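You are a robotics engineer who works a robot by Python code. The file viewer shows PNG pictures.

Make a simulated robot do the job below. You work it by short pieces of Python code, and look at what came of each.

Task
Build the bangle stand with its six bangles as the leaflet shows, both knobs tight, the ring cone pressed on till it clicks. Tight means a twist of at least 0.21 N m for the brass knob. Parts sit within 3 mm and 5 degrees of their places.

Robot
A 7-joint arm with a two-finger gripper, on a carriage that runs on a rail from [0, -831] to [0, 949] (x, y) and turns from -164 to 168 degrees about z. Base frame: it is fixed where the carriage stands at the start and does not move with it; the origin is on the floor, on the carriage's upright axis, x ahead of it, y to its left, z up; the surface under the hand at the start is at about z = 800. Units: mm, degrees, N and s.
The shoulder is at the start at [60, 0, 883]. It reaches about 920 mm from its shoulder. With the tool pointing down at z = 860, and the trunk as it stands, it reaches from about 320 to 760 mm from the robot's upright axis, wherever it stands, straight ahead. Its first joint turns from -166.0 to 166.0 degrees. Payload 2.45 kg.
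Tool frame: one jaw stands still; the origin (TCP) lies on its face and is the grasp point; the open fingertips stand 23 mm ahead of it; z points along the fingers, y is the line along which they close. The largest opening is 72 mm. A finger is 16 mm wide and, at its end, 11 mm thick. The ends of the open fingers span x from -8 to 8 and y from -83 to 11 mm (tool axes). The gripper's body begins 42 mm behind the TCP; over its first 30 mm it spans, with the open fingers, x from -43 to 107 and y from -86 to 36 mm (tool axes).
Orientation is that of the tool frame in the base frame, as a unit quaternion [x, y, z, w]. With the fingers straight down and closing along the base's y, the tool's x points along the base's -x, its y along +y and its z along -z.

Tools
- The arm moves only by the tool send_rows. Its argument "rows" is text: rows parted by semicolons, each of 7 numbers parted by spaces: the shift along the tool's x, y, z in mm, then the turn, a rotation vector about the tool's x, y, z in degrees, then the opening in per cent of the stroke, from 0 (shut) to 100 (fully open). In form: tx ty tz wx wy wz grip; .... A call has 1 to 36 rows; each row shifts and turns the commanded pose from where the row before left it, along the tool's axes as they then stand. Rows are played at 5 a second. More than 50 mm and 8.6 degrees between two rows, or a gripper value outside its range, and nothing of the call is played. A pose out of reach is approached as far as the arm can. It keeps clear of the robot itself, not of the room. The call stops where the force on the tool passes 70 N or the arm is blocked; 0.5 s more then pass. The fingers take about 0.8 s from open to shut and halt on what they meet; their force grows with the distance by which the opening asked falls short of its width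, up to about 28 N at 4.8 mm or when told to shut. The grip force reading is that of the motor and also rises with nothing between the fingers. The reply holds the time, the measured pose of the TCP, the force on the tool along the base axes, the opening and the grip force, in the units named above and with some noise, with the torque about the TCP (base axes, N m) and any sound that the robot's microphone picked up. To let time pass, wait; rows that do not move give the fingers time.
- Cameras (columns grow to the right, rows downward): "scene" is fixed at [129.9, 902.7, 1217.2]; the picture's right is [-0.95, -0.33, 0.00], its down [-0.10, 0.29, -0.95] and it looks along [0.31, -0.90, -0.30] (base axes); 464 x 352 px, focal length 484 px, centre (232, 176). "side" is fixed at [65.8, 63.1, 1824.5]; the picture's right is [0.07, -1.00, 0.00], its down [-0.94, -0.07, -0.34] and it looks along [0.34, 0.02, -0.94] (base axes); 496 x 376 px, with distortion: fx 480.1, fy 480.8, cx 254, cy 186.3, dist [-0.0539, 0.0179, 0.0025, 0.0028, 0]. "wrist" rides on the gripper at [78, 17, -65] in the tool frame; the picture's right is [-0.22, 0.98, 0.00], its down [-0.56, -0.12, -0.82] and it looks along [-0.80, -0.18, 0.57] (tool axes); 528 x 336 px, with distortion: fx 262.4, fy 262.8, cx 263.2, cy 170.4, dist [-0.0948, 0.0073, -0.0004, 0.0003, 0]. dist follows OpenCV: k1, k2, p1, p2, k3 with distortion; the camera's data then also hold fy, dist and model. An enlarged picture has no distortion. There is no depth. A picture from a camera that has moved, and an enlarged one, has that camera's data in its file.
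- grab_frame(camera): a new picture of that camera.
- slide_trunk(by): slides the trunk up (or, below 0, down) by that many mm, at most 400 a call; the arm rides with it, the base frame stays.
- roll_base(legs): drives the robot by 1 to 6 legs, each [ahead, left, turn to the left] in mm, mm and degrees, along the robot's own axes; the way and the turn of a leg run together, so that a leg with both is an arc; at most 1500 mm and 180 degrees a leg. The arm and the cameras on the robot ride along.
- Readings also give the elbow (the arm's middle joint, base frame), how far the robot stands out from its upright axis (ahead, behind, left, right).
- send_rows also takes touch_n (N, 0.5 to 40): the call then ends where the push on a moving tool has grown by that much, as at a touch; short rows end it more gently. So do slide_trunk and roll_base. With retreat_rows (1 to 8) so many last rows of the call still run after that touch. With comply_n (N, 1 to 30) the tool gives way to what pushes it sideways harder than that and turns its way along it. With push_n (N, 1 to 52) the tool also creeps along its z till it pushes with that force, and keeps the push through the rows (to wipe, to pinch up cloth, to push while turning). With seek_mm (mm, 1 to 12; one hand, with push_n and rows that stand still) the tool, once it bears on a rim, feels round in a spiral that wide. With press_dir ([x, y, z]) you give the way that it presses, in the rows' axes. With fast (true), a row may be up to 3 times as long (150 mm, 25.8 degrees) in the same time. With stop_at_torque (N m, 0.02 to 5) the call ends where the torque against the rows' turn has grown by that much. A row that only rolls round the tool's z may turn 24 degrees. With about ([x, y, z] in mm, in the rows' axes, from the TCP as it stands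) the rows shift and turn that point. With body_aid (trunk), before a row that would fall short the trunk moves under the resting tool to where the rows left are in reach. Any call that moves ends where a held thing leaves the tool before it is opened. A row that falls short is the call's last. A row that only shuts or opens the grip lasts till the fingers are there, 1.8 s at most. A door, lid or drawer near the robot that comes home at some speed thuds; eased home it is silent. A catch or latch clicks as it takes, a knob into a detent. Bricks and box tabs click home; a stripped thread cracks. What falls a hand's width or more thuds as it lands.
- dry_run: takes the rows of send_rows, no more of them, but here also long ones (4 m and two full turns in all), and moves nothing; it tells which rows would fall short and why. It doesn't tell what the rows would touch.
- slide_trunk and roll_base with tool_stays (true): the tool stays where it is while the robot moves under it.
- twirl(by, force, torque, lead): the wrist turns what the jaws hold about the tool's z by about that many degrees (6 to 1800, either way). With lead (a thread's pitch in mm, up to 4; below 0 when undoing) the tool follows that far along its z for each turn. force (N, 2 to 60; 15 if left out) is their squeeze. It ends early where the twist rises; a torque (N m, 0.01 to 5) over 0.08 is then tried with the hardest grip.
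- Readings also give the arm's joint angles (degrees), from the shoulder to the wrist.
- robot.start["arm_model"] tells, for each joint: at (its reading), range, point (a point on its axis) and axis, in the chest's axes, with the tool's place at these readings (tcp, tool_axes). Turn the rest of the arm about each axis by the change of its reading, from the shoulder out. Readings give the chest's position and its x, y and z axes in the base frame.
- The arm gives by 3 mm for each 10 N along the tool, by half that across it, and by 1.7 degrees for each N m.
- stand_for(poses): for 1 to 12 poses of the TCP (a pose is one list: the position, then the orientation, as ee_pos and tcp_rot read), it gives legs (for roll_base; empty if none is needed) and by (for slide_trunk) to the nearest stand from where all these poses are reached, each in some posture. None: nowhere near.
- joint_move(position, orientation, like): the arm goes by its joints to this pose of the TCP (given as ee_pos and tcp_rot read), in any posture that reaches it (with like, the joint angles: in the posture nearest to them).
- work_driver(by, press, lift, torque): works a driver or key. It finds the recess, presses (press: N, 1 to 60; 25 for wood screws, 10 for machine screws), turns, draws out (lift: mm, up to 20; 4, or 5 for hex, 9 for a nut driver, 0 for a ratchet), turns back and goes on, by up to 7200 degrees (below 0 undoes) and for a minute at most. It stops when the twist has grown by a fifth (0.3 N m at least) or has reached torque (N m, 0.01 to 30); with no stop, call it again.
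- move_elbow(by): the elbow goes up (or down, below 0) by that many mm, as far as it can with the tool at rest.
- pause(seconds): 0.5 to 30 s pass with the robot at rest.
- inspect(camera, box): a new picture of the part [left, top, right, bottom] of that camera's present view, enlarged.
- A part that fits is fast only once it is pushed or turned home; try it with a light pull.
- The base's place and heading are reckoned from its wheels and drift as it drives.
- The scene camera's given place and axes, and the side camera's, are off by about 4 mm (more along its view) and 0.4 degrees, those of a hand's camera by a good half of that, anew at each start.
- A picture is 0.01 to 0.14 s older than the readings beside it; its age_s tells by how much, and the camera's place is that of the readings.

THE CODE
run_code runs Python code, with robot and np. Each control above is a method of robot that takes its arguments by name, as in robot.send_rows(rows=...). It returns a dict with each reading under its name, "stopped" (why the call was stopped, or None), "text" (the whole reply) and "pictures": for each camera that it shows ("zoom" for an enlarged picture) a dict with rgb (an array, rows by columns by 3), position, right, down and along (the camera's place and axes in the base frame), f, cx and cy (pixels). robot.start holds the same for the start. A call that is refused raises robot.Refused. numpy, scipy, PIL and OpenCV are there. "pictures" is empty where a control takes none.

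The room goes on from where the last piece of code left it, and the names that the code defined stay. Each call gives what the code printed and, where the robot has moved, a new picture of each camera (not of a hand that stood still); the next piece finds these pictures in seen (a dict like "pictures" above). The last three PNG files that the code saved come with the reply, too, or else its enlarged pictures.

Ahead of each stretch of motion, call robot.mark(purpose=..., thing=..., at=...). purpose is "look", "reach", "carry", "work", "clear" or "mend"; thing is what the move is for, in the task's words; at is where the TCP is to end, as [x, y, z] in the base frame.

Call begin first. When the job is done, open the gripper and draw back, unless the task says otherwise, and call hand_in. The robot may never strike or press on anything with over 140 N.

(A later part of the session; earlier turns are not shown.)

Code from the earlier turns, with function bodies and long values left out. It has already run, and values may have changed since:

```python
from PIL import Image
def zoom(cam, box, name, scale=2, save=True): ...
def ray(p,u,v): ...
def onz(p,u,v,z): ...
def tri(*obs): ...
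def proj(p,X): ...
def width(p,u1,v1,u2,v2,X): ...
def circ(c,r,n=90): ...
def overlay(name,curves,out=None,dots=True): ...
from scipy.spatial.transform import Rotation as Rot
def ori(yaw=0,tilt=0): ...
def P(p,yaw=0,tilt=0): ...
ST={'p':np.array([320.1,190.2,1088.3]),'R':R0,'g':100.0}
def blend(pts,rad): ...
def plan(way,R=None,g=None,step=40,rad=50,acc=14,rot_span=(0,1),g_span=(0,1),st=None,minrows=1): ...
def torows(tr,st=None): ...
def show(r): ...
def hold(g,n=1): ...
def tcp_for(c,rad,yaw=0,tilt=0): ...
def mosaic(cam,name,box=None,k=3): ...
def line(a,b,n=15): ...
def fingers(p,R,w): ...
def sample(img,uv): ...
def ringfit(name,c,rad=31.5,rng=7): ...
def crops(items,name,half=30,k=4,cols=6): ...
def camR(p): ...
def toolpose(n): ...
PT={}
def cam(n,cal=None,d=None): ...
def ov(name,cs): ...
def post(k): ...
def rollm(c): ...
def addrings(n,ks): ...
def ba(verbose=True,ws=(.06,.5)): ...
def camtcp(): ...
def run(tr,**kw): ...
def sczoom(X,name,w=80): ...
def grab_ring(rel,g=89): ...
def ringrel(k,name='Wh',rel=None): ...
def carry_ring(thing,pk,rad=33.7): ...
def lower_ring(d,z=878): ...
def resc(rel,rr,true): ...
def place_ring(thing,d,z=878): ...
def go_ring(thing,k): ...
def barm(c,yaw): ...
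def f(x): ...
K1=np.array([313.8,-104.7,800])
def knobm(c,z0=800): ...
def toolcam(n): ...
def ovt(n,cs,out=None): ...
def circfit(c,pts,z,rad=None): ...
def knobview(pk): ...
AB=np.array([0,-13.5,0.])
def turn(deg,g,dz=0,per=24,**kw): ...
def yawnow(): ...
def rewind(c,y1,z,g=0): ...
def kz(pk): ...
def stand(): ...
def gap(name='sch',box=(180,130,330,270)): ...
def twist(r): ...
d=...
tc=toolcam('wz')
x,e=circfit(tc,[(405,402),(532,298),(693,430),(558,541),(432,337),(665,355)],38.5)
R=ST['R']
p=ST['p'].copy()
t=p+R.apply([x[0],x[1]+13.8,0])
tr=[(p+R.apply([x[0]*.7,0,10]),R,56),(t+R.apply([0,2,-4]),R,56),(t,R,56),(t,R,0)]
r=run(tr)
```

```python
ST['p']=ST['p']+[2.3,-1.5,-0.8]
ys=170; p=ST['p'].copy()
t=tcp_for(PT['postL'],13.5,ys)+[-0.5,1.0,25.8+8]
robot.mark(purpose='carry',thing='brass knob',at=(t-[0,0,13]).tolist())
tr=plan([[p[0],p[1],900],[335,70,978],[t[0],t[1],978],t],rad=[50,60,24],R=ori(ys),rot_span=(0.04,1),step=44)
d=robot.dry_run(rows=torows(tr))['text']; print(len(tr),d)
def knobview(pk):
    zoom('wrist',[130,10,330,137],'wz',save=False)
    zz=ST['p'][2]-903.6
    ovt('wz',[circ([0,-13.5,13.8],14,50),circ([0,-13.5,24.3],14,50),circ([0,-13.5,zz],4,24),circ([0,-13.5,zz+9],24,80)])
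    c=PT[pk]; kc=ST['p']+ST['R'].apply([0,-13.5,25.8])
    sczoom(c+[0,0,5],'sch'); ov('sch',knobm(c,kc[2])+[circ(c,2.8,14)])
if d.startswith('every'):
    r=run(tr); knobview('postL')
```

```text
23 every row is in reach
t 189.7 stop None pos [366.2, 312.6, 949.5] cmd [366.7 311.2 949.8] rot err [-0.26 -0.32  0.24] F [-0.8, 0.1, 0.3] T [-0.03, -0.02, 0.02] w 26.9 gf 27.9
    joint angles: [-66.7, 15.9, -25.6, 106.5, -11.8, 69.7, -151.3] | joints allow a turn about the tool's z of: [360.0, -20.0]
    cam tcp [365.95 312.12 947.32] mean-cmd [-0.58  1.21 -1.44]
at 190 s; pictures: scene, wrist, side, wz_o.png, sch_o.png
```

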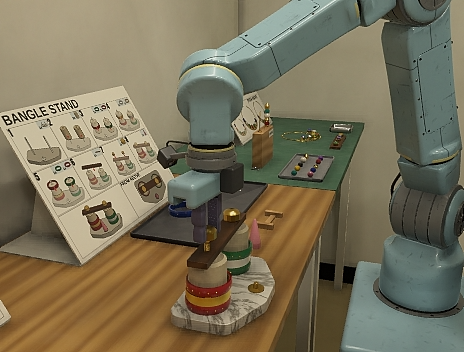

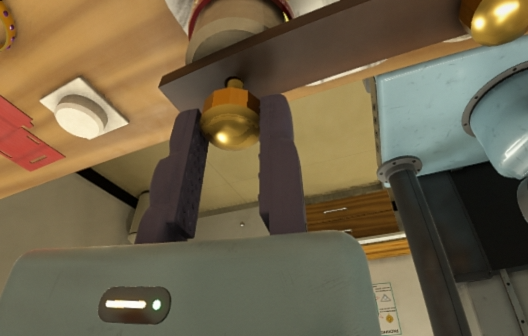

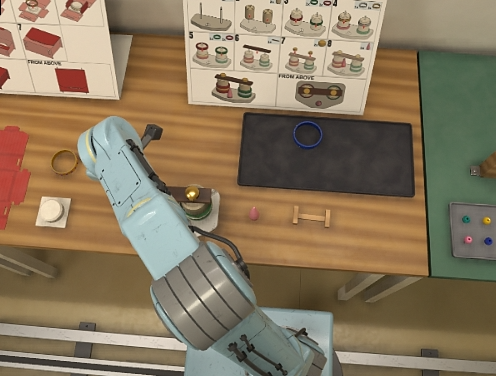

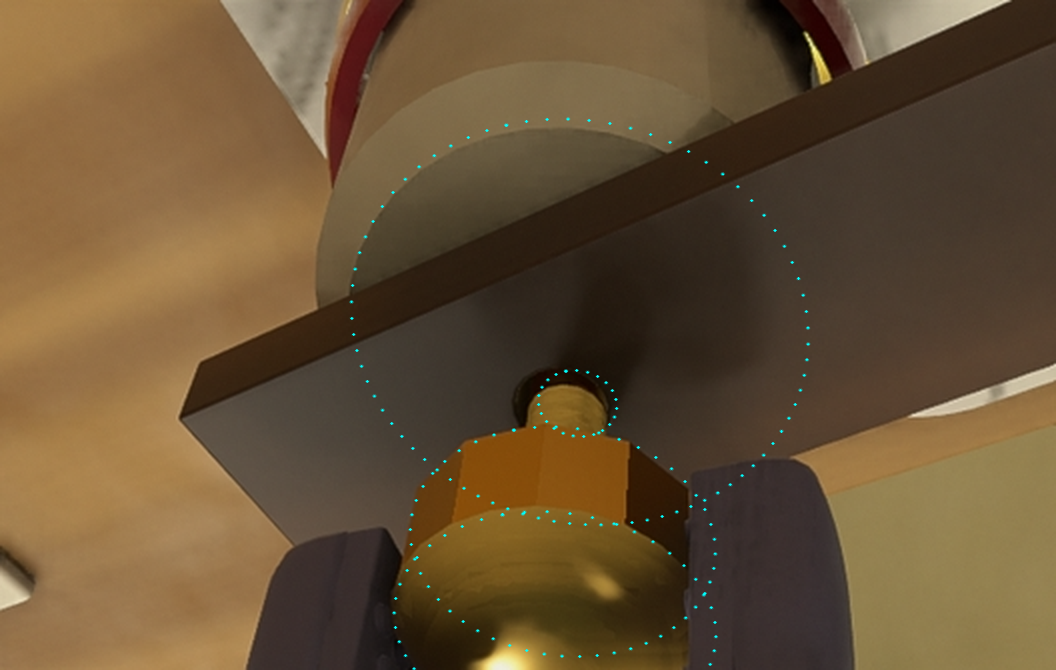

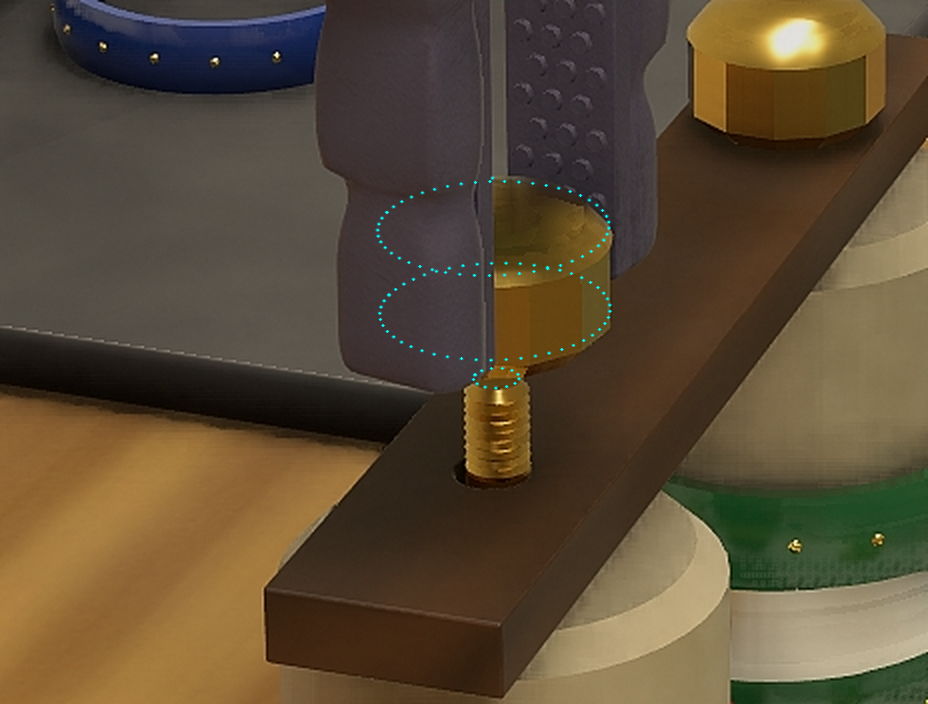

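```python
R=ST['R']; p=ST['p']+[-0.4,0.8,0]
r=run([(p+[0,0,-2],R,0)]+[(p+[0,0,-z],R,0) for z in (4,6,8,10,11.5,13,14.5,16)],touch_n=4)
knobview('postL'); print(ST['p']); Image.open('sch_o.png').save('prev.png')
if ST['p'][2]<938.5:
    robot.mark(purpose='work',thing='brass knob',at=(tcp_for(PT['postL'],13.5,-100)+[0,0,15]).tolist())
    r=turn(300,0,per=8.4,push_n=4,stop_at_torque=0.15)
    kz('postL')
```

```text
t 191.9 stop stopped in row 8: the force on the tool changed by as much as was asked; the commanded pose now lies on the row's line, as far along as the tool got pos [366.8, 312.8, 937.1] cmd [366.3 312.  933.8] rot err [-0.37 -0.31  0.13] F [0.6, 0.1, 0.3] T [0.0, -0.02, -0.05] w 26.9 gf 27.8
    joint angles: [-66.3, 16.7, -25.2, 107.7, -10.6, 67.3, -150.6] | joints allow a turn about the tool's z of: [360.0, -30.0] | stopped in row 8: the force on the tool changed by as much as was asked; the commanded pose now lies on the row's line, as far along as the tool got
    cam tcp [365.72 313.09 936.86] mean-cmd [0.01 0.99 3.13]
[366.26 311.96 936.98]
t 203.1 stop None pos [376.9, 317.5, 935.7] cmd [378.9 316.6 937. ] rot err [-0.06 -0.15  0.31] F [3.8, -0.1, 3.3] T [-0.02, 0.04, 0.0] w 26.9 gf 28.0
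    joint angles: [-98.5, 50.0, -91.2, 105.5, 21.3, 97.0, 95.9] | joints allow a turn about the tool's z of: [140.0, -330.0]
    cam tcp [379.   316.54 935.55] mean-cmd [-0.99  0.45 -1.35] yaw -130.0
at 203 s; pictures: scene, wrist, side, wz_o.png, prev.png, sch_o.png
```

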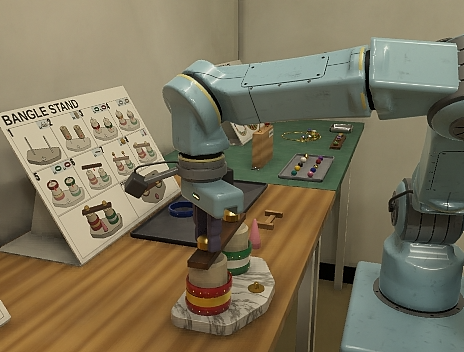

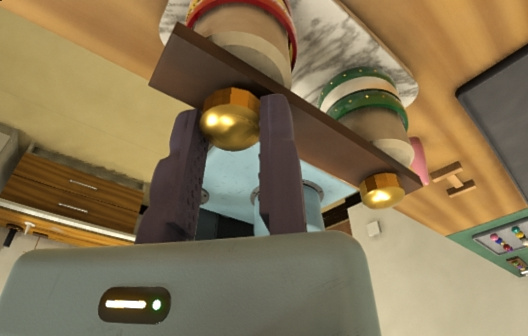

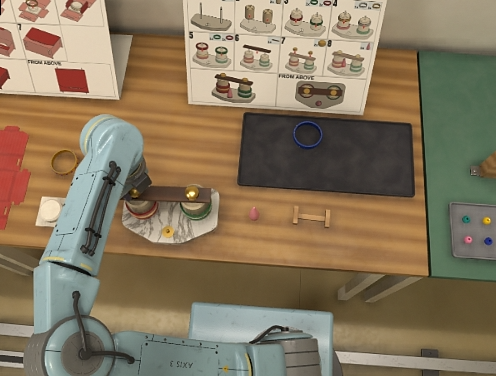

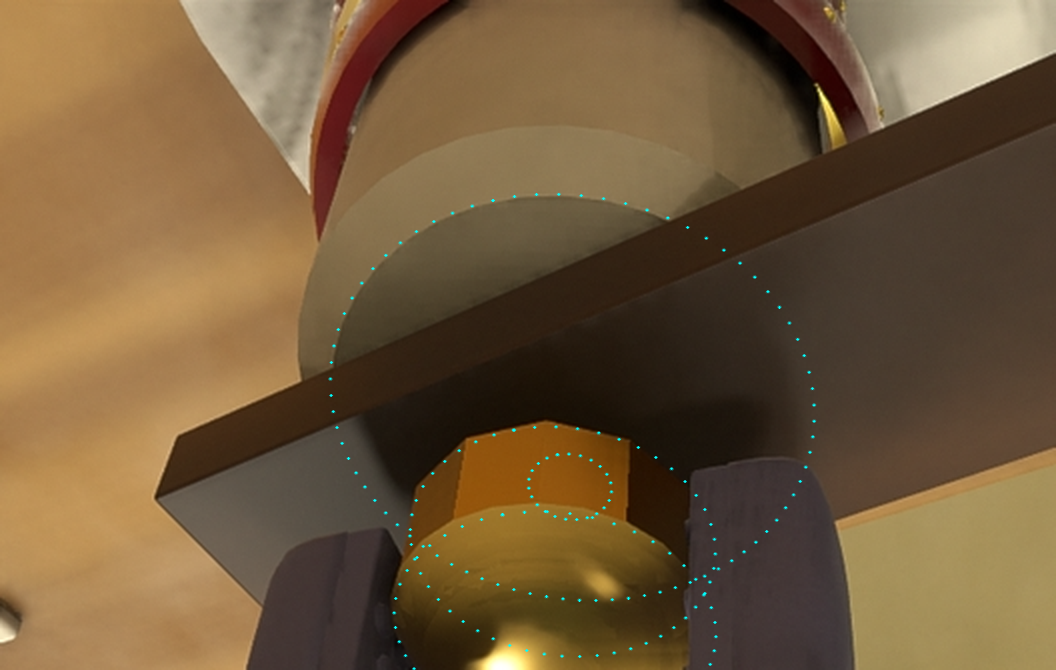

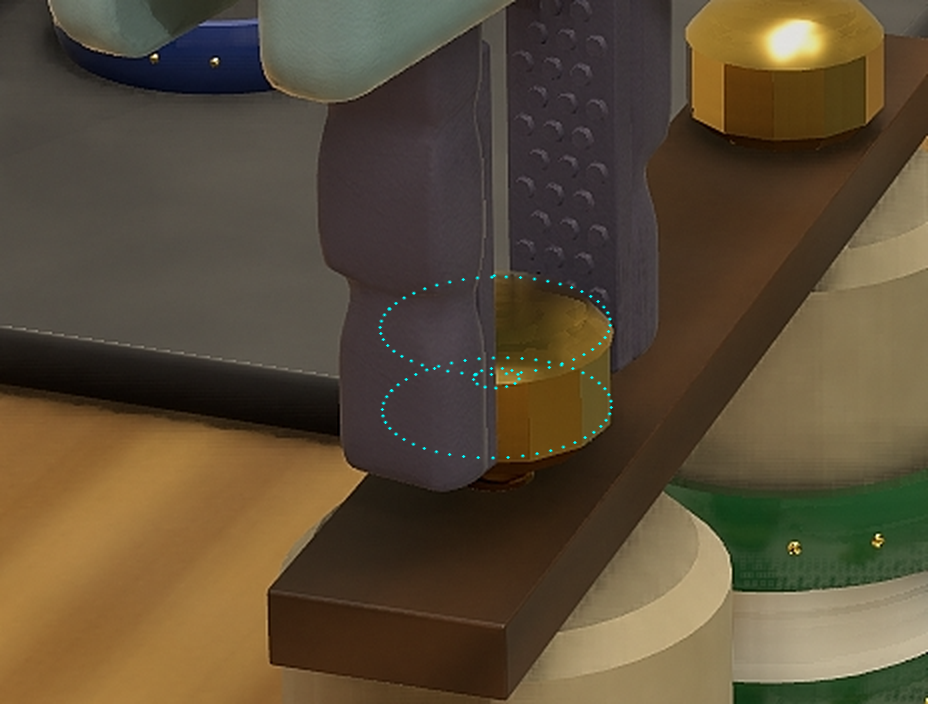

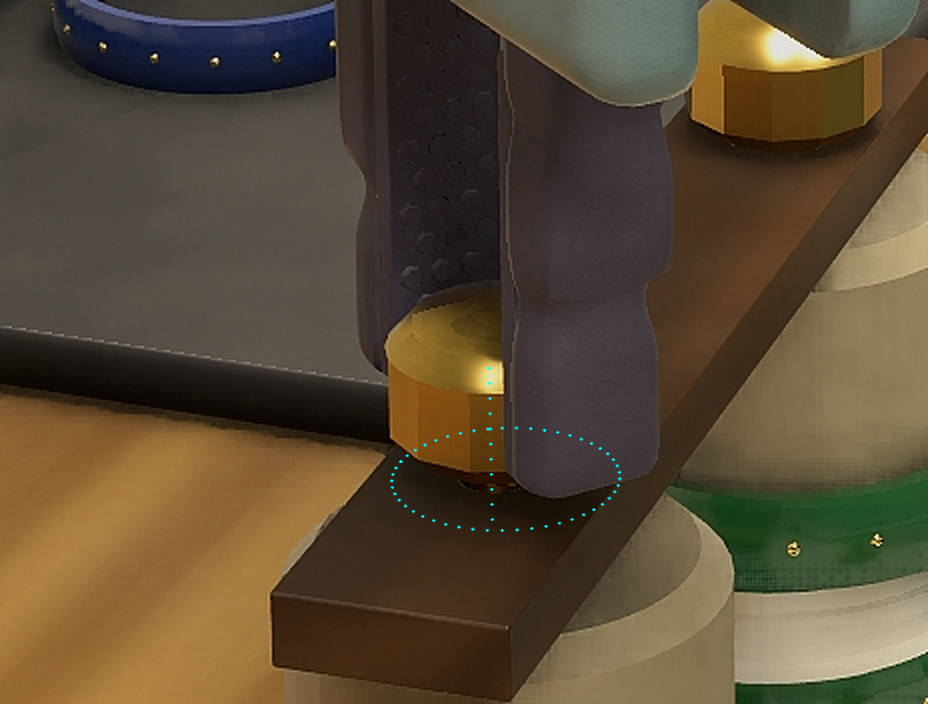

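```python
kc=ST['p']+ST['R'].apply(AB)+[0.2,0,0]; print(kc,ST['p'])
r=rewind(kc,170,934.8); print(r['elbow'])
if not r['stopped']:
    r=turn(300,0,dz=1.04,per=17,fast=True,stop_at_torque=0.17); print(r['elbow'])
kz('postL')
```

```text
[368.8  325.25 934.64] [378.94 316.57 934.64]
t 207.7 stop None pos [363.9, 313.5, 933.9] cmd [366.5 312.  934.8] rot err [-0.24 -0.09  0.6 ] F [-1.1, 0.2, 0.2] T [-0.01, -0.02, 0.01] w 26.9 gf 27.5
    joint angles: [-57.9, 16.0, -14.8, 107.9, -13.6, 66.4, -147.4] | joints allow a turn about the tool's z of: [360.0, -30.0]
    cam tcp [365.5  313.74 933.32] mean-cmd [-1.76  1.66 -1.19]
[147.2, 122.3, 1263.0]
t 211.6 stop None pos [378.1, 317.0, 932.3] cmd [379.1 316.6 933.8] rot err [-0.2   0.16  0.16] F [2.6, -0.8, 2.1] T [-0.04, 0.02, 0.03] w 26.9 gf 28.2
    joint angles: [-98.3, 49.5, -90.3, 105.7, 21.3, 96.1, 96.9] | joints allow a turn about the tool's z of: [140.0, -330.0]
    cam tcp [378.34 318.87 932.4 ] mean-cmd [-0.92  1.36 -1.41] yaw -130.0
[50.9, 310.4, 1145.1]
at 212 s; pictures: scene, wrist, side, sch_o.png
```

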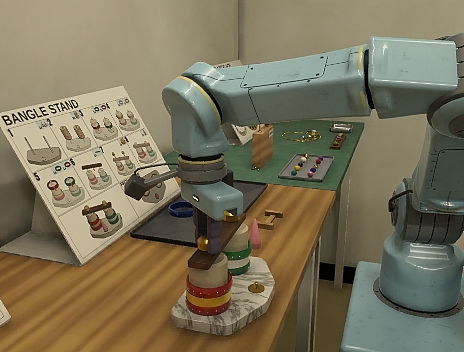

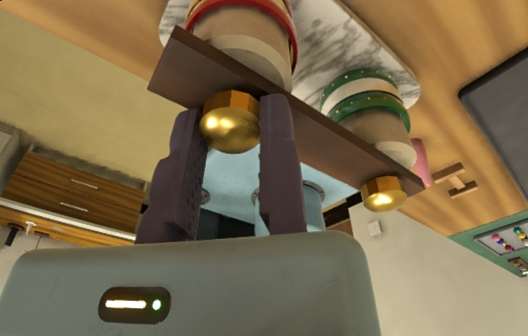

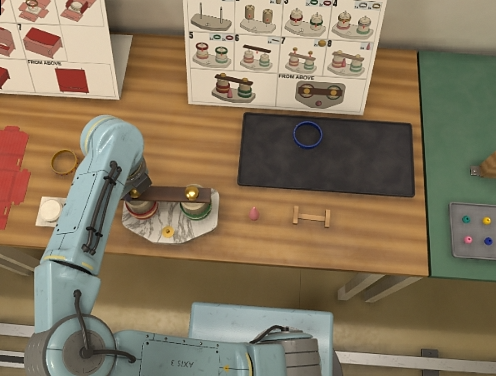

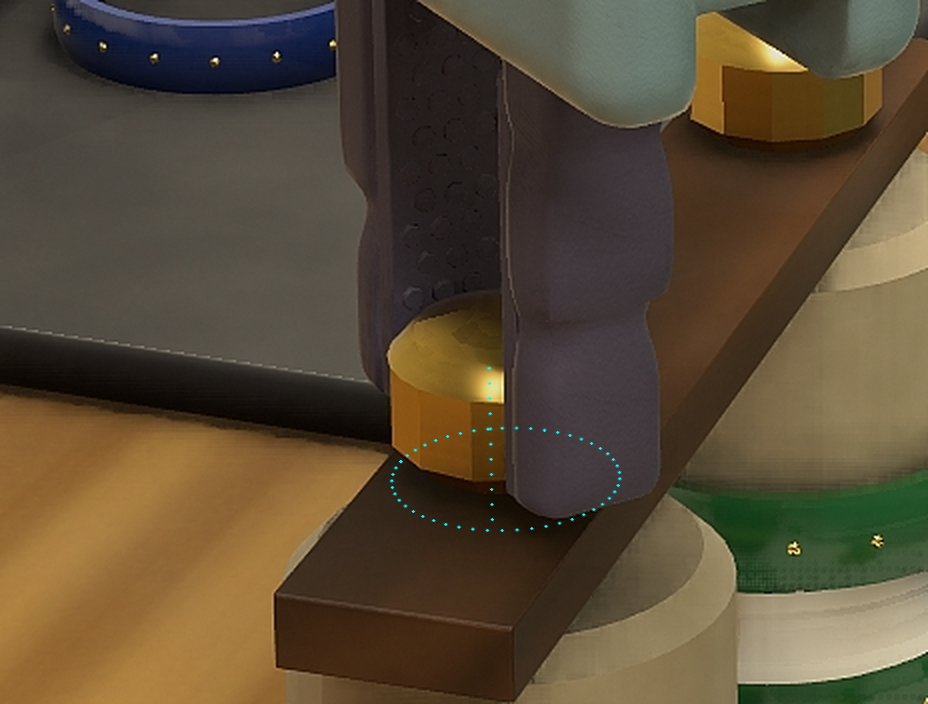

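```python
z=935.0
for i in range(2):
    r=rewind(kc,170,z)
    if r['stopped']: break
    r=turn(300,0,dz=1.04,per=17 if i==0 else 12.5,fast=True,stop_at_torque=0.15); z-=1.04; twist(r)
    if r['stopped']: break
kz('postL'); stand()
```

```text
t 215.7 stop None pos [365.4, 313.5, 934.2] cmd [366.5 312.  935. ] rot err [-0.02 -0.23  0.48] F [1.0, 1.8, 0.4] T [0.0, 0.01, 0.05] w 27.2 gf 28.1
    joint angles: [-56.6, 15.9, -13.2, 108.1, -14.0, 66.1, -146.8] | joints allow a turn about the tool's z of: [360.0, -30.0]
    cam tcp [365.91 313.17 933.57] mean-cmd [-0.8   1.38 -1.11]
t 219.8 stop None pos [378.1, 318.1, 932.3] cmd [379.1 316.6 934. ] rot err [-0.1  -0.05  0.05] F [3.1, 1.8, 1.6] T [-0.03, 0.03, 0.04] w 27.2 gf 27.7
    joint angles: [-98.3, 49.0, -89.9, 105.7, 21.3, 95.5, 97.6] | joints allow a turn about the tool's z of: [140.0, -330.0]
    cam tcp [378.38 317.33 933.35] mean-cmd [-0.9   1.14 -1.14] yaw -130.0
    twist about knob 0.086
t 224.0 stop None pos [363.8, 312.6, 933.4] cmd [366.5 312.  934. ] rot err [-0.35 -0.08  0.6 ] F [1.3, 1.4, 0.2] T [0.03, 0.03, 0.02] w 26.9 gf 27.4
    joint angles: [-57.8, 16.2, -14.6, 108.2, -13.5, 65.9, -147.2] | joints allow a turn about the tool's z of: [360.0, -30.0]
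    cam tcp [365.29 314.14 931.79] mean-cmd [-1.91  1.41 -1.37]
t 230.1 stop None pos [377.0, 317.8, 931.6] cmd [379.1 316.6 932.9] rot err [-0.1   0.21  0.16] F [-1.0, -0.1, 0.7] T [0.04, 0.07, 0.03] w 26.9 gf 27.9
    joint angles: [-98.3, 49.2, -89.7, 105.9, 21.5, 95.2, 97.4] | joints allow a turn about the tool's z of: [140.0, -330.0]
    cam tcp [376.69 317.7  930.82] mean-cmd [-2.3   1.18 -1.71] yaw -130.0
    twist about knob 0.020
at 230 s; pictures: scene, wrist, side, sch_o.png, sd_st_o.png
```

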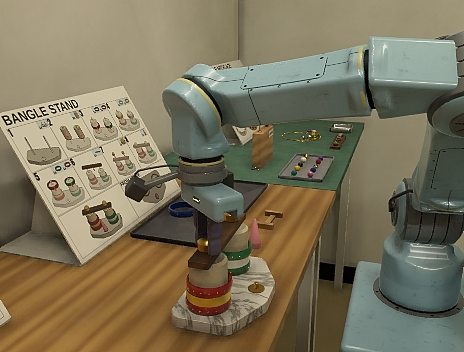

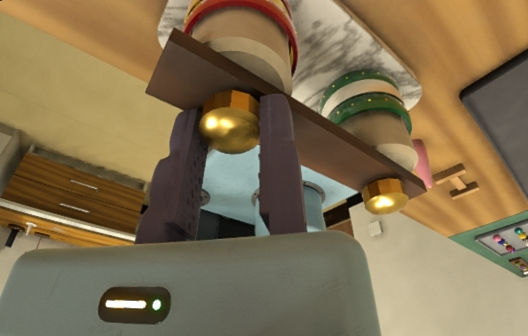

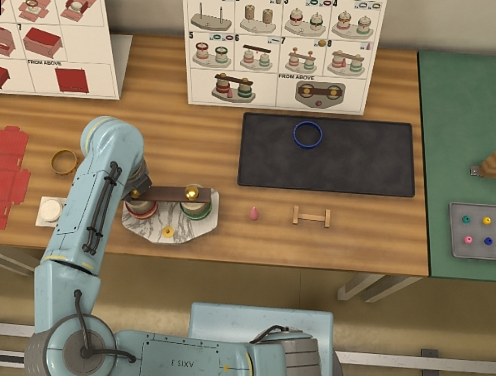

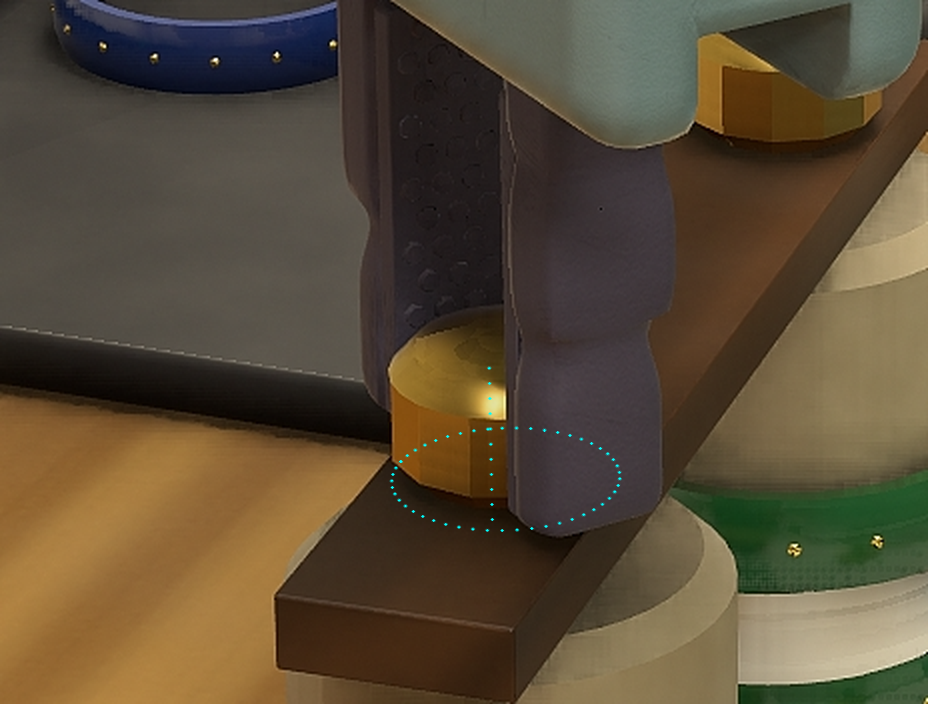

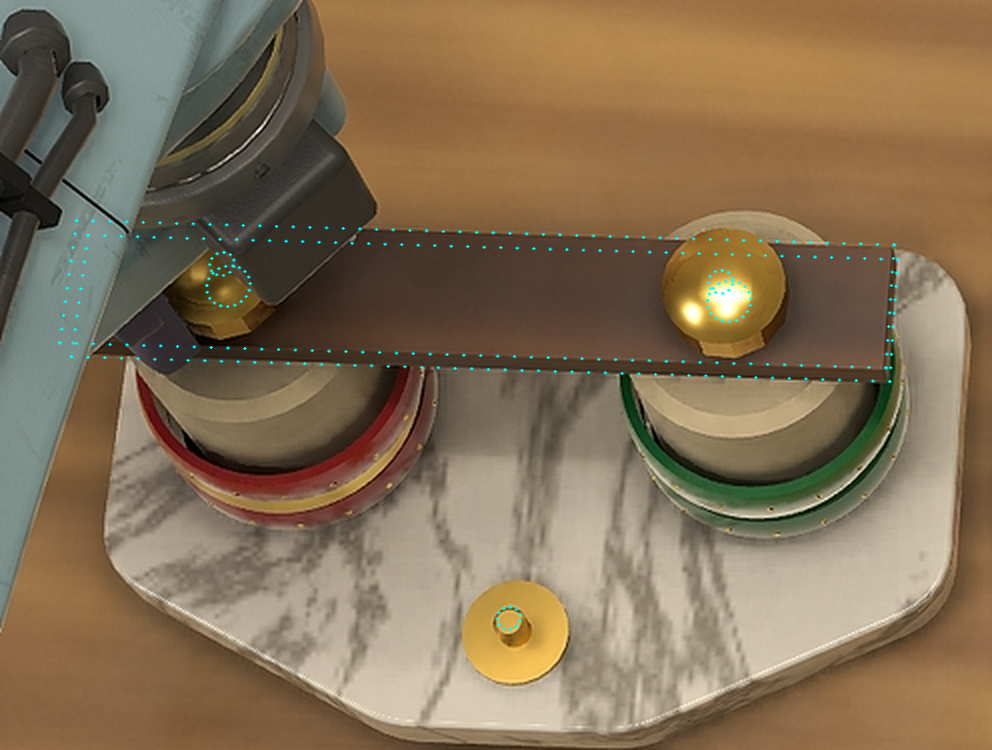

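```python
r=rewind(kc,170,933.2)
r=turn(300,0,dz=1.3,per=8.4,stop_at_torque=0.14); twist(r)
kz('postL')
```

```text
t 233.9 stop None pos [364.7, 313.5, 932.4] cmd [366.5 312.  933.2] rot err [-0.36 -0.2   0.24] F [1.4, 2.2, -0.1] T [-0.04, -0.02, 0.04] w 26.9 gf 28.4
    joint angles: [-57.9, 16.2, -14.6, 108.2, -13.6, 65.9, -146.8] | joints allow a turn about the tool's z of: [360.0, -30.0]
    cam tcp [365.26 314.41 932.11] mean-cmd [-1.47  2.   -0.95]
t 240.6 stop stopped in row 30: the torque grew by the amount asked; the commanded pose is now the measured one pos [380.1, 330.3, 931.4] cmd [381.8 328.9 931.9] rot err [-0.07 -0.09  0.  ] F [-0.3, 0.5, 0.3] T [0.06, 0.0, -0.15] w 26.9 gf 28.2
    joint angles: [-94.7, 36.7, -73.1, 104.0, 14.5, 81.3, 60.8] | joints allow a turn about the tool's z of: [190.0, -280.0] | stopped in row 30: the torque grew by the amount asked; the commanded pose is now the measured one
    cam tcp [380.69 329.96 930.38] mean-cmd [-1.4   1.21 -1.01] yaw -74.2
    twist about knob -0.142
at 241 s; pictures: scene, wrist, side, sch_o.png
```

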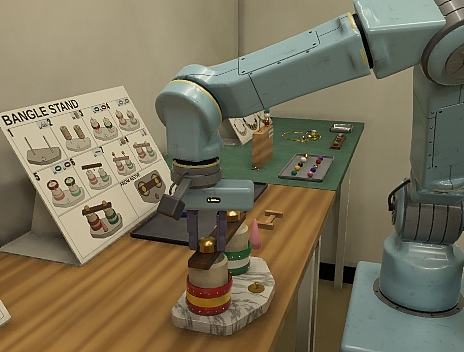

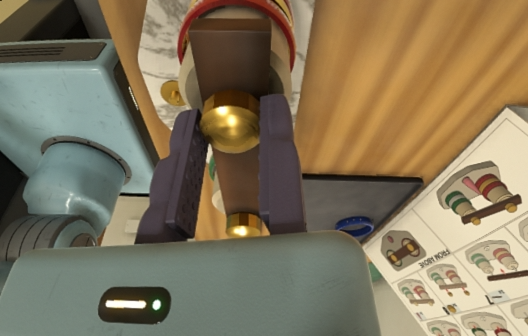

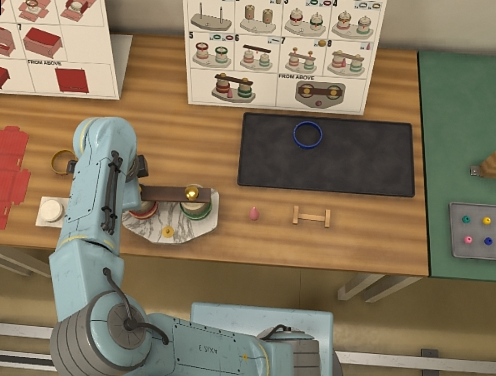

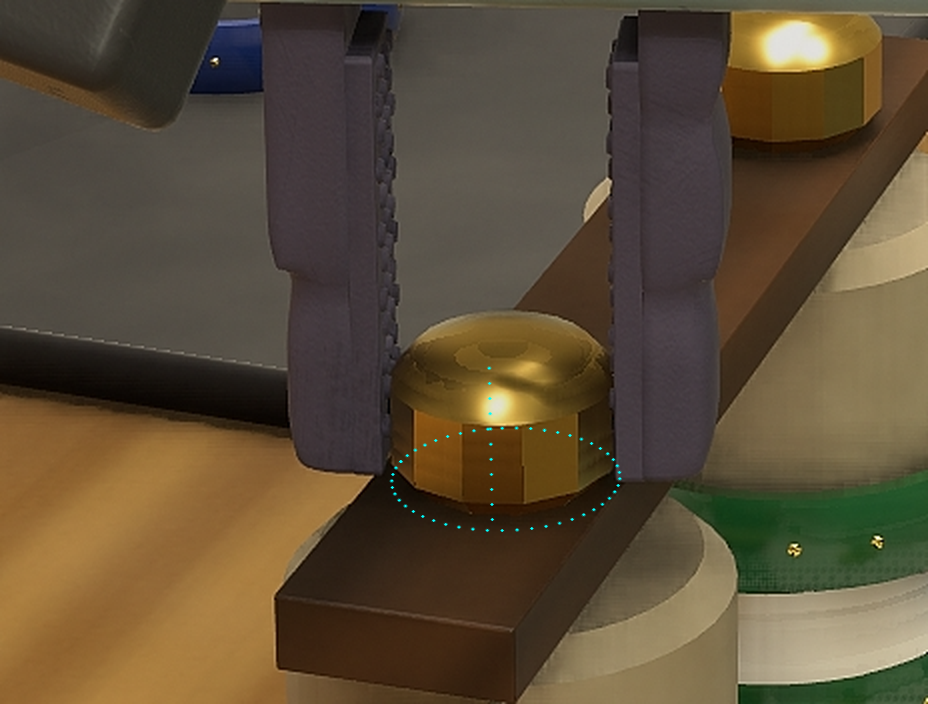

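```python
ST['p']=(np.array(r['ee_pos'])+camtcp())/2
r=turn(14,0,dz=0.8,per=2); T=twist(r)
n=0
while T<0.28 and n<2:
    r=turn(float(np.clip((0.32-T)/0.015,2,7)),0,dz=0.3,per=1.8); T=twist(r); n+=1
kz('postL'); stand()
```

```text
t 242.4 stop None pos [380.6, 325.4, 931.0] cmd [380.9 326.9 930.1] rot err [ 0.08 -0.08  0.98] F [-0.3, -0.7, 0.0] T [0.03, 0.03, 0.33] w 26.9 gf 28.0
    joint angles: [-95.7, 39.1, -76.8, 104.3, 16.3, 83.9, 69.9] | joints allow a turn about the tool's z of: [180.0, -290.0]
    cam tcp [380.97 327.41 930.06] mean-cmd [-0.11 -0.48  0.44] yaw -88.2
    twist about knob 0.321
at 242 s; pictures: scene, wrist, side, sch_o.png, sd_st_o.png
```

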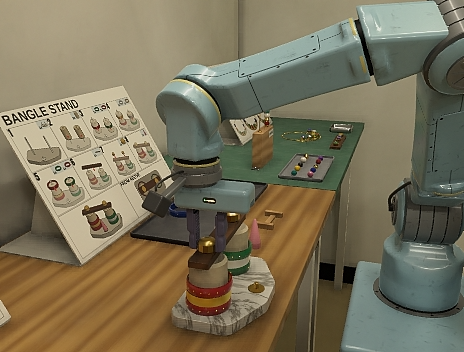

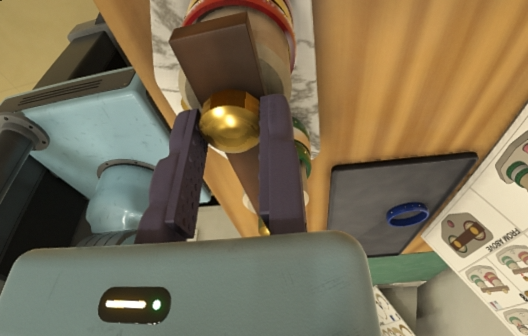

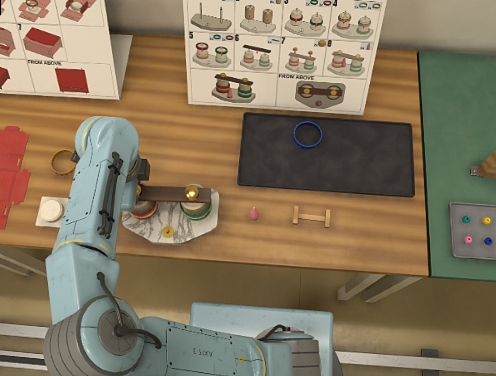

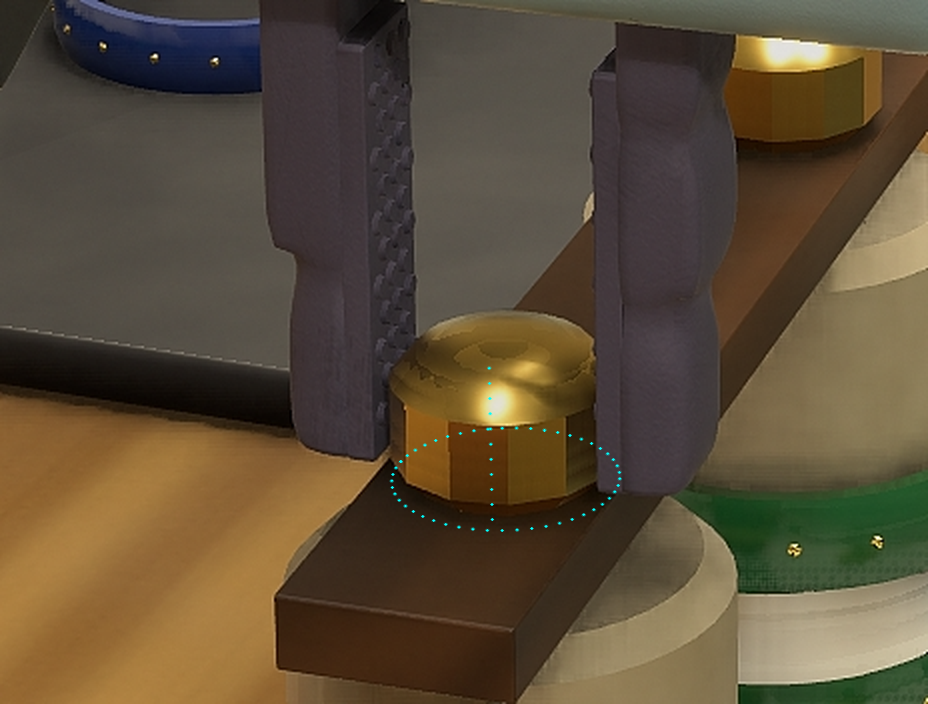

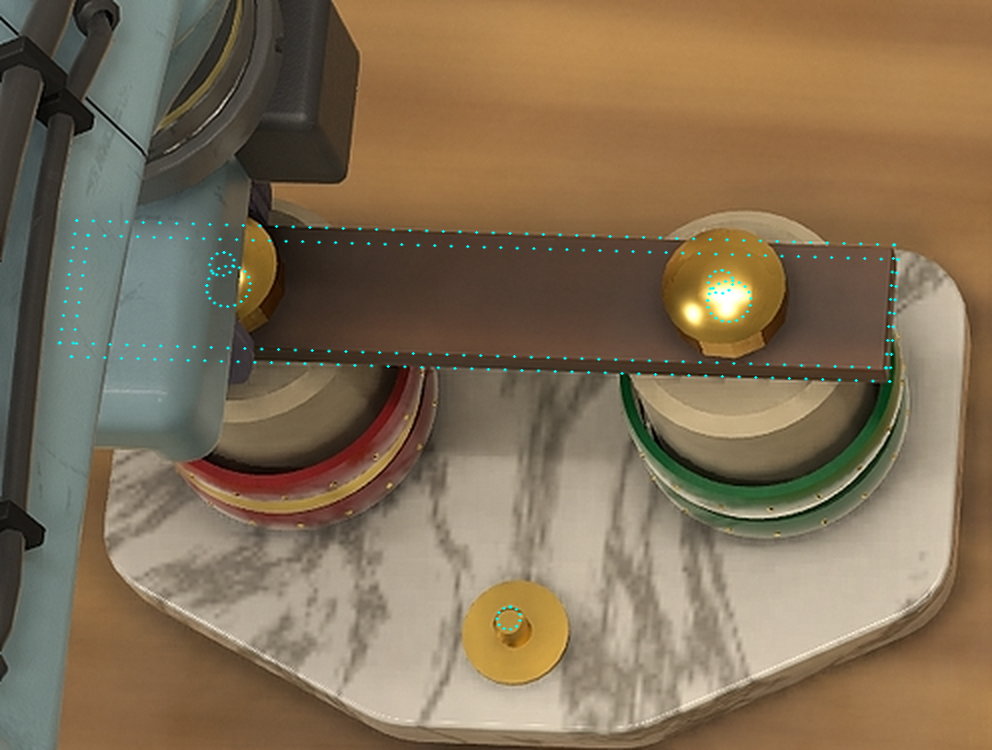

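```python
p=ST['p'].copy(); R=ST['R']
robot.mark(purpose='clear',thing='brass knob',at=(p+R.apply([0,4,-14])).tolist())
r=run([(p,R,54),(p+R.apply([0,3,-3]),R,54),(p+R.apply([0,4,-14]),R,54)])
p=ST['p'].copy()
RC=ori(2,-12); G=np.array([0,-11.9,19.]); cone=np.array([*PT['tip'][:2],798.9])
t=cone+[0,0,7.3]-RC.apply(G); h=t+RC.apply([0,6,0])+[0,0,35]
tr=plan([[p[0],p[1],990],h+[0,0,125],h],rad=[35,55],R=RC,rot_span=(0.05,0.85),step=40)
print([q[0].round() for q in tr])
d=robot.dry_run(rows=torows(tr+[(t,RC,54)]))['text']; print(len(tr),d)
def conem(c): return [circ(c,11.8,40),circ(c+[0,0,11],11.8,40),circ(c+[0,0,59],1.2,8)]
if d.startswith('every'):
    robot.mark(purpose='reach',thing='ring cone',at=t.tolist())
    r=run(tr)
    zoom('wrist',[90,0,370,178],'wz',save=False); tp,Rt=toolpose('wz')
    ov('wz',conem(cone+tp-ST['p'])+fingers(tp,Rot.from_matrix(Rt),r['gripper_width']))
    sczoom(cone+[0,0,40],'sch'); ov('sch',conem(cone)+fingers(ST['p'],ST['R'],r['gripper_width']))
    sczoom(PT['peg'],'sp'); ov('sp',[circ(PT['disc'],13,40),circ(PT['peg'],2.8,12)])
```

```text
t 243.7 stop None pos [385.6, 325.9, 944.7] cmd [384.9 327.  944.1] rot err [0.08 0.08 0.33] F [0.4, 0.1, 1.2] T [0.03, -0.02, -0.02] w 38.9 gf 0.1
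    joint angles: [-95.3, 38.3, -77.1, 102.4, 14.4, 85.9, 70.5] | joints allow a turn about the tool's z of: [180.0, -290.0]
    cam tcp [385.33 325.83 944.28] mean-cmd [ 0.57 -1.14  0.4 ]
[array([385., 327., 950.]), array([385., 326., 965.]), array([384., 314., 984.]), array([382., 290., 989.]), array([379., 265., 989.]), array([377., 241., 988.]), array([375., 216., 987.]), array([373., 191., 987.]), array([370., 166., 986.]), array([368., 142., 984.]), array([366., 119., 974.]), array([365., 106., 954.]), array([364., 102., 929.]), array([364., 102., 904.]), array([364., 102., 881.]), array([364., 102., 866.]), array([364., 102., 860.])]
17 every row is in reach
t 247.5 stop None pos [366.1, 101.4, 859.9] cmd [364.5 102.4 859.8] rot err [-0.02  0.05  0.42] F [1.1, 0.3, 0.1] T [0.0, -0.01, 0.01] w 38.9 gf 0.1
    joint angles: [-143.0, -9.8, -117.3, 141.0, -38.6, 30.6, 41.0] | joints allow a turn about the tool's z of: [140.0, -240.0]
    cam tcp [365.61 102.23 858.8 ] mean-cmd [ 1.37 -0.63 -0.43]
at 248 s; pictures: scene, wrist, side, wz_o.png, sch_o.png, sp_o.png
```

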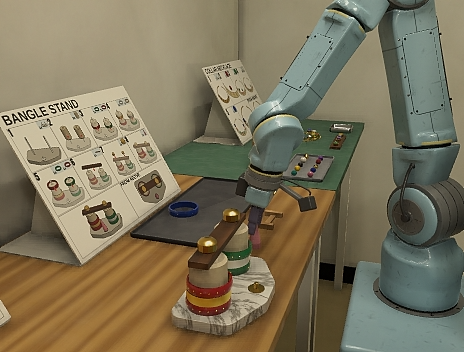

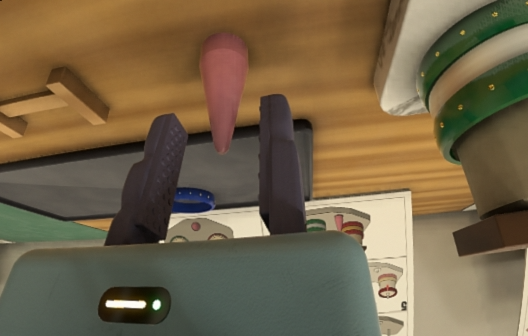

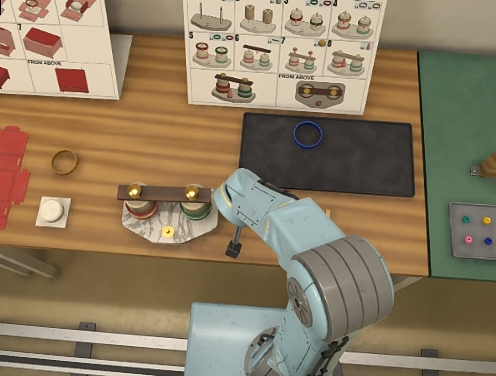

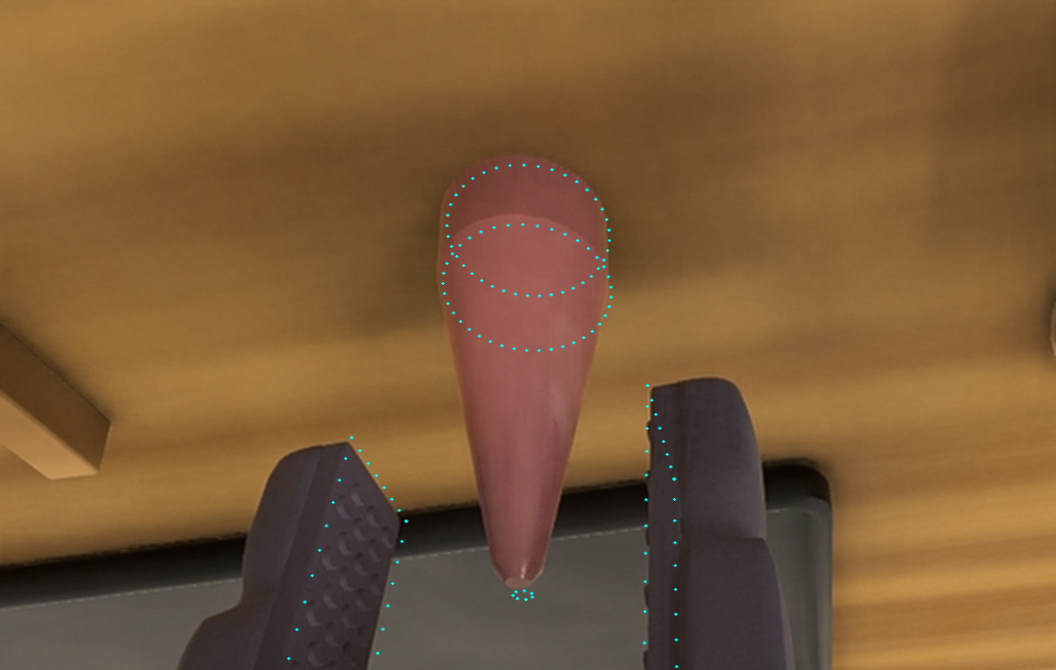

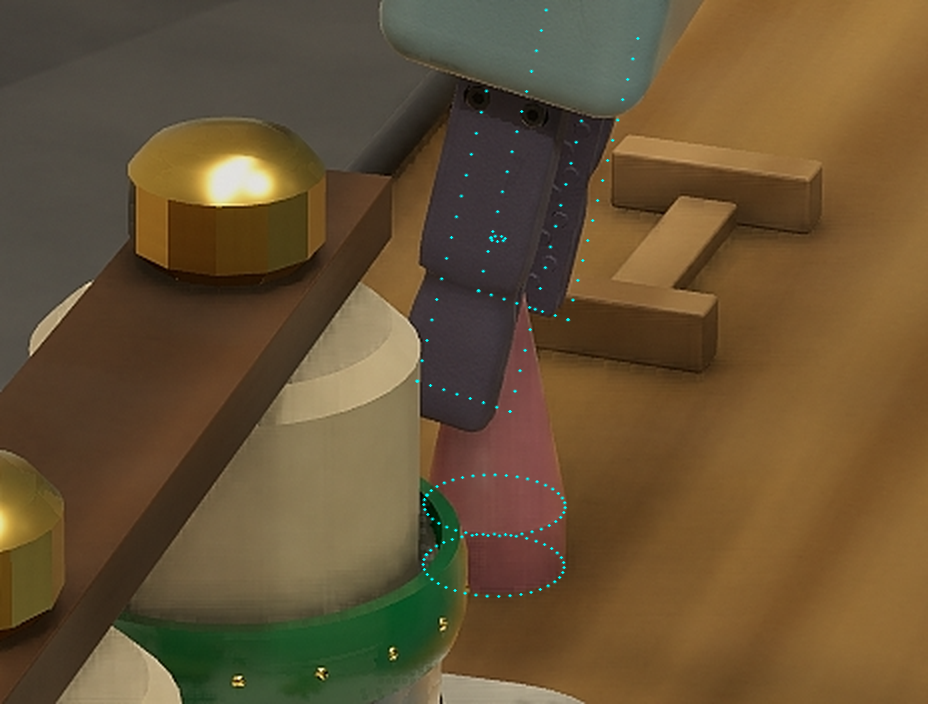

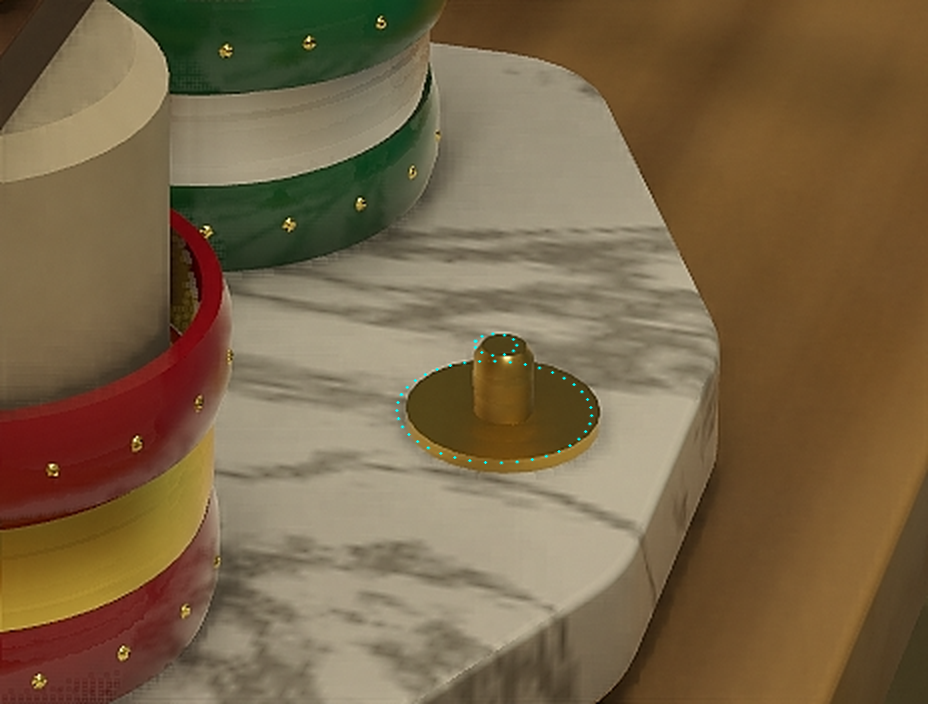

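```python
ST['p']=ST['p']+[1.6,0.1,0]
stand()
peg=tri((cam('sp'),504,345),(cam('sd_st'),508.5,623))[0]; print(peg)
tr1=[(t+RC.apply([0,4,0])+[0,0,22],RC,54),(t+RC.apply([0,2.5,0])+[0,0,6],RC,54),(t+RC.apply([0,.3,0]),RC,54),(t+RC.apply([0,.3,0]),RC,0)]
tp_=np.array([peg[0],peg[1],820.2+7.3])-RC.apply(G)
st=dict(p=t,R=RC,g=0)
tr2=plan([[t[0],t[1],885],[300,160,892],[tp_[0]-3,tp_[1],892],tp_+[0,0,22]],rad=[35,40,20],st=st,step=32)
print([q[0].round() for q in tr2])
print(robot.dry_run(rows=torows(tr1+tr2+[(tp_+[0,0,-12],RC,0),(tp_+[-10,0,80],RC,0)]))['text'])
```

```text
[312.4 264.5 830.4]
[array([365.,  96., 834.]), array([365.,  97., 856.]), array([355., 106., 881.]), array([335., 125., 888.]), array([316., 147., 890.]), array([304., 174., 892.]), array([302., 203., 892.]), array([303., 233., 892.]), array([304., 262., 892.]), array([307., 276., 877.]), array([308., 276., 868.])]
every row is in reach
at 248 s; pictures: scene, wrist, side, sd_st_o.png
```

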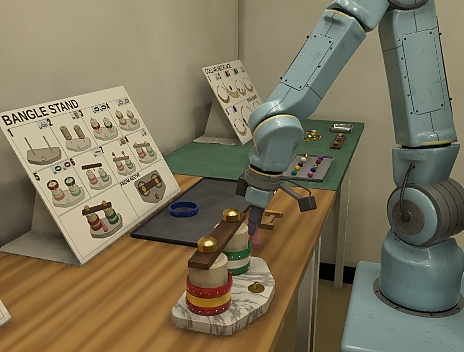

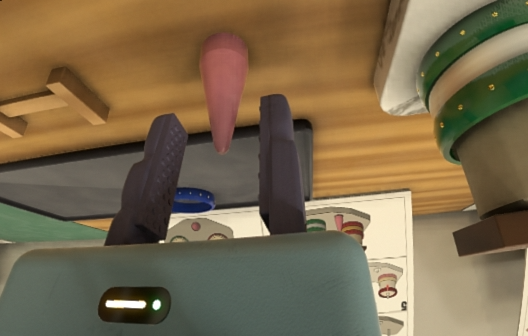

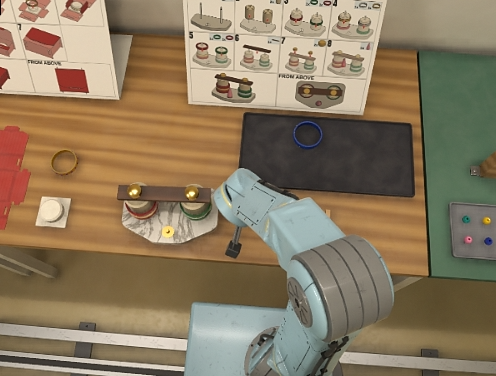

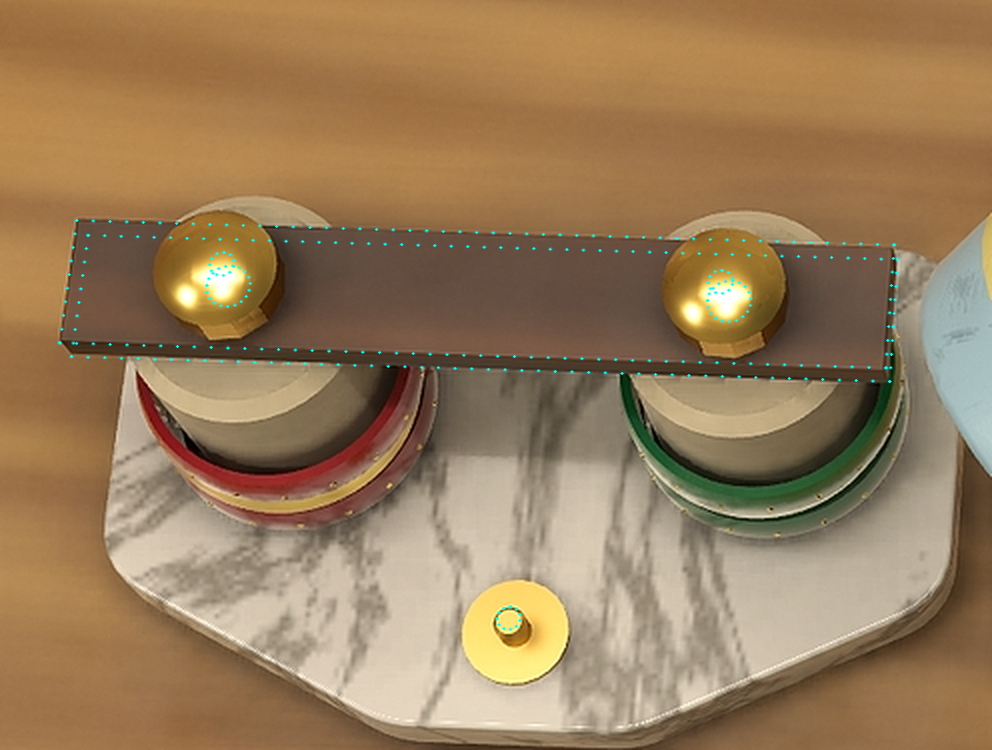

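```python
r=run(tr1)
if not r['stopped'] and r['gripper_force']>20 and 21<r['gripper_width']<25:
    robot.mark(purpose='carry',thing='ring cone',at=(tp_+[0,0,8]).tolist())
    r=run(tr2)
def coneview():
    zoom('wrist',[110,25,350,178],'wz',save=False); tp,Rt=toolpose('wz')
    cb_=tp+Rt@G-[0,0,7.3]; d=tp-ST['p']
    ov('wz',conem(cb_)+[circ(peg+d,2.8,12),circ(peg+d-[0,0,10.1],13,50),circ(peg+d-[0,0,10.1],4,16)])
    cb_=ST['p']+ST['R'].apply(G)-[0,0,7.3]
    sczoom(peg+[0,0,25],'sp'); ov('sp',conem(cb_)+[circ(peg,2.8,12)])
coneview()
```

```text
t 249.2 stop None pos [362.0, 96.1, 825.5] cmd [364.7  96.7 824.8] rot err [-0.02  0.05  0.42] F [-0.6, 0.3, -1.0] T [-0.02, -0.01, 0.01] w 23.0 gf 28.0
    joint angles: [-148.3, -16.6, -121.4, 144.2, -58.9, 27.7, 62.4] | joints allow a turn about the tool's z of: [120.0, -240.0]
    cam tcp [363.81  96.84 824.42] mean-cmd [-1.78 -0.28  0.18]
t 252.0 stop None pos [306.6, 276.4, 867.7] cmd [308.  276.3 868.1] rot err [-0.02  0.05  0.42] F [0.1, 0.5, 0.1] T [-0.02, 0.01, 0.02] w 23.0 gf 27.6
    joint angles: [-99.7, 16.7, -54.8, 130.7, 0.8, 36.2, 27.3] | joints allow a turn about the tool's z of: [40.0, -230.0]
    cam tcp [305.64 276.69 867.76] mean-cmd [-1.92  0.29 -0.35]
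at 252 s; pictures: scene, wrist, side, wz_o.png, sp_o.png
```

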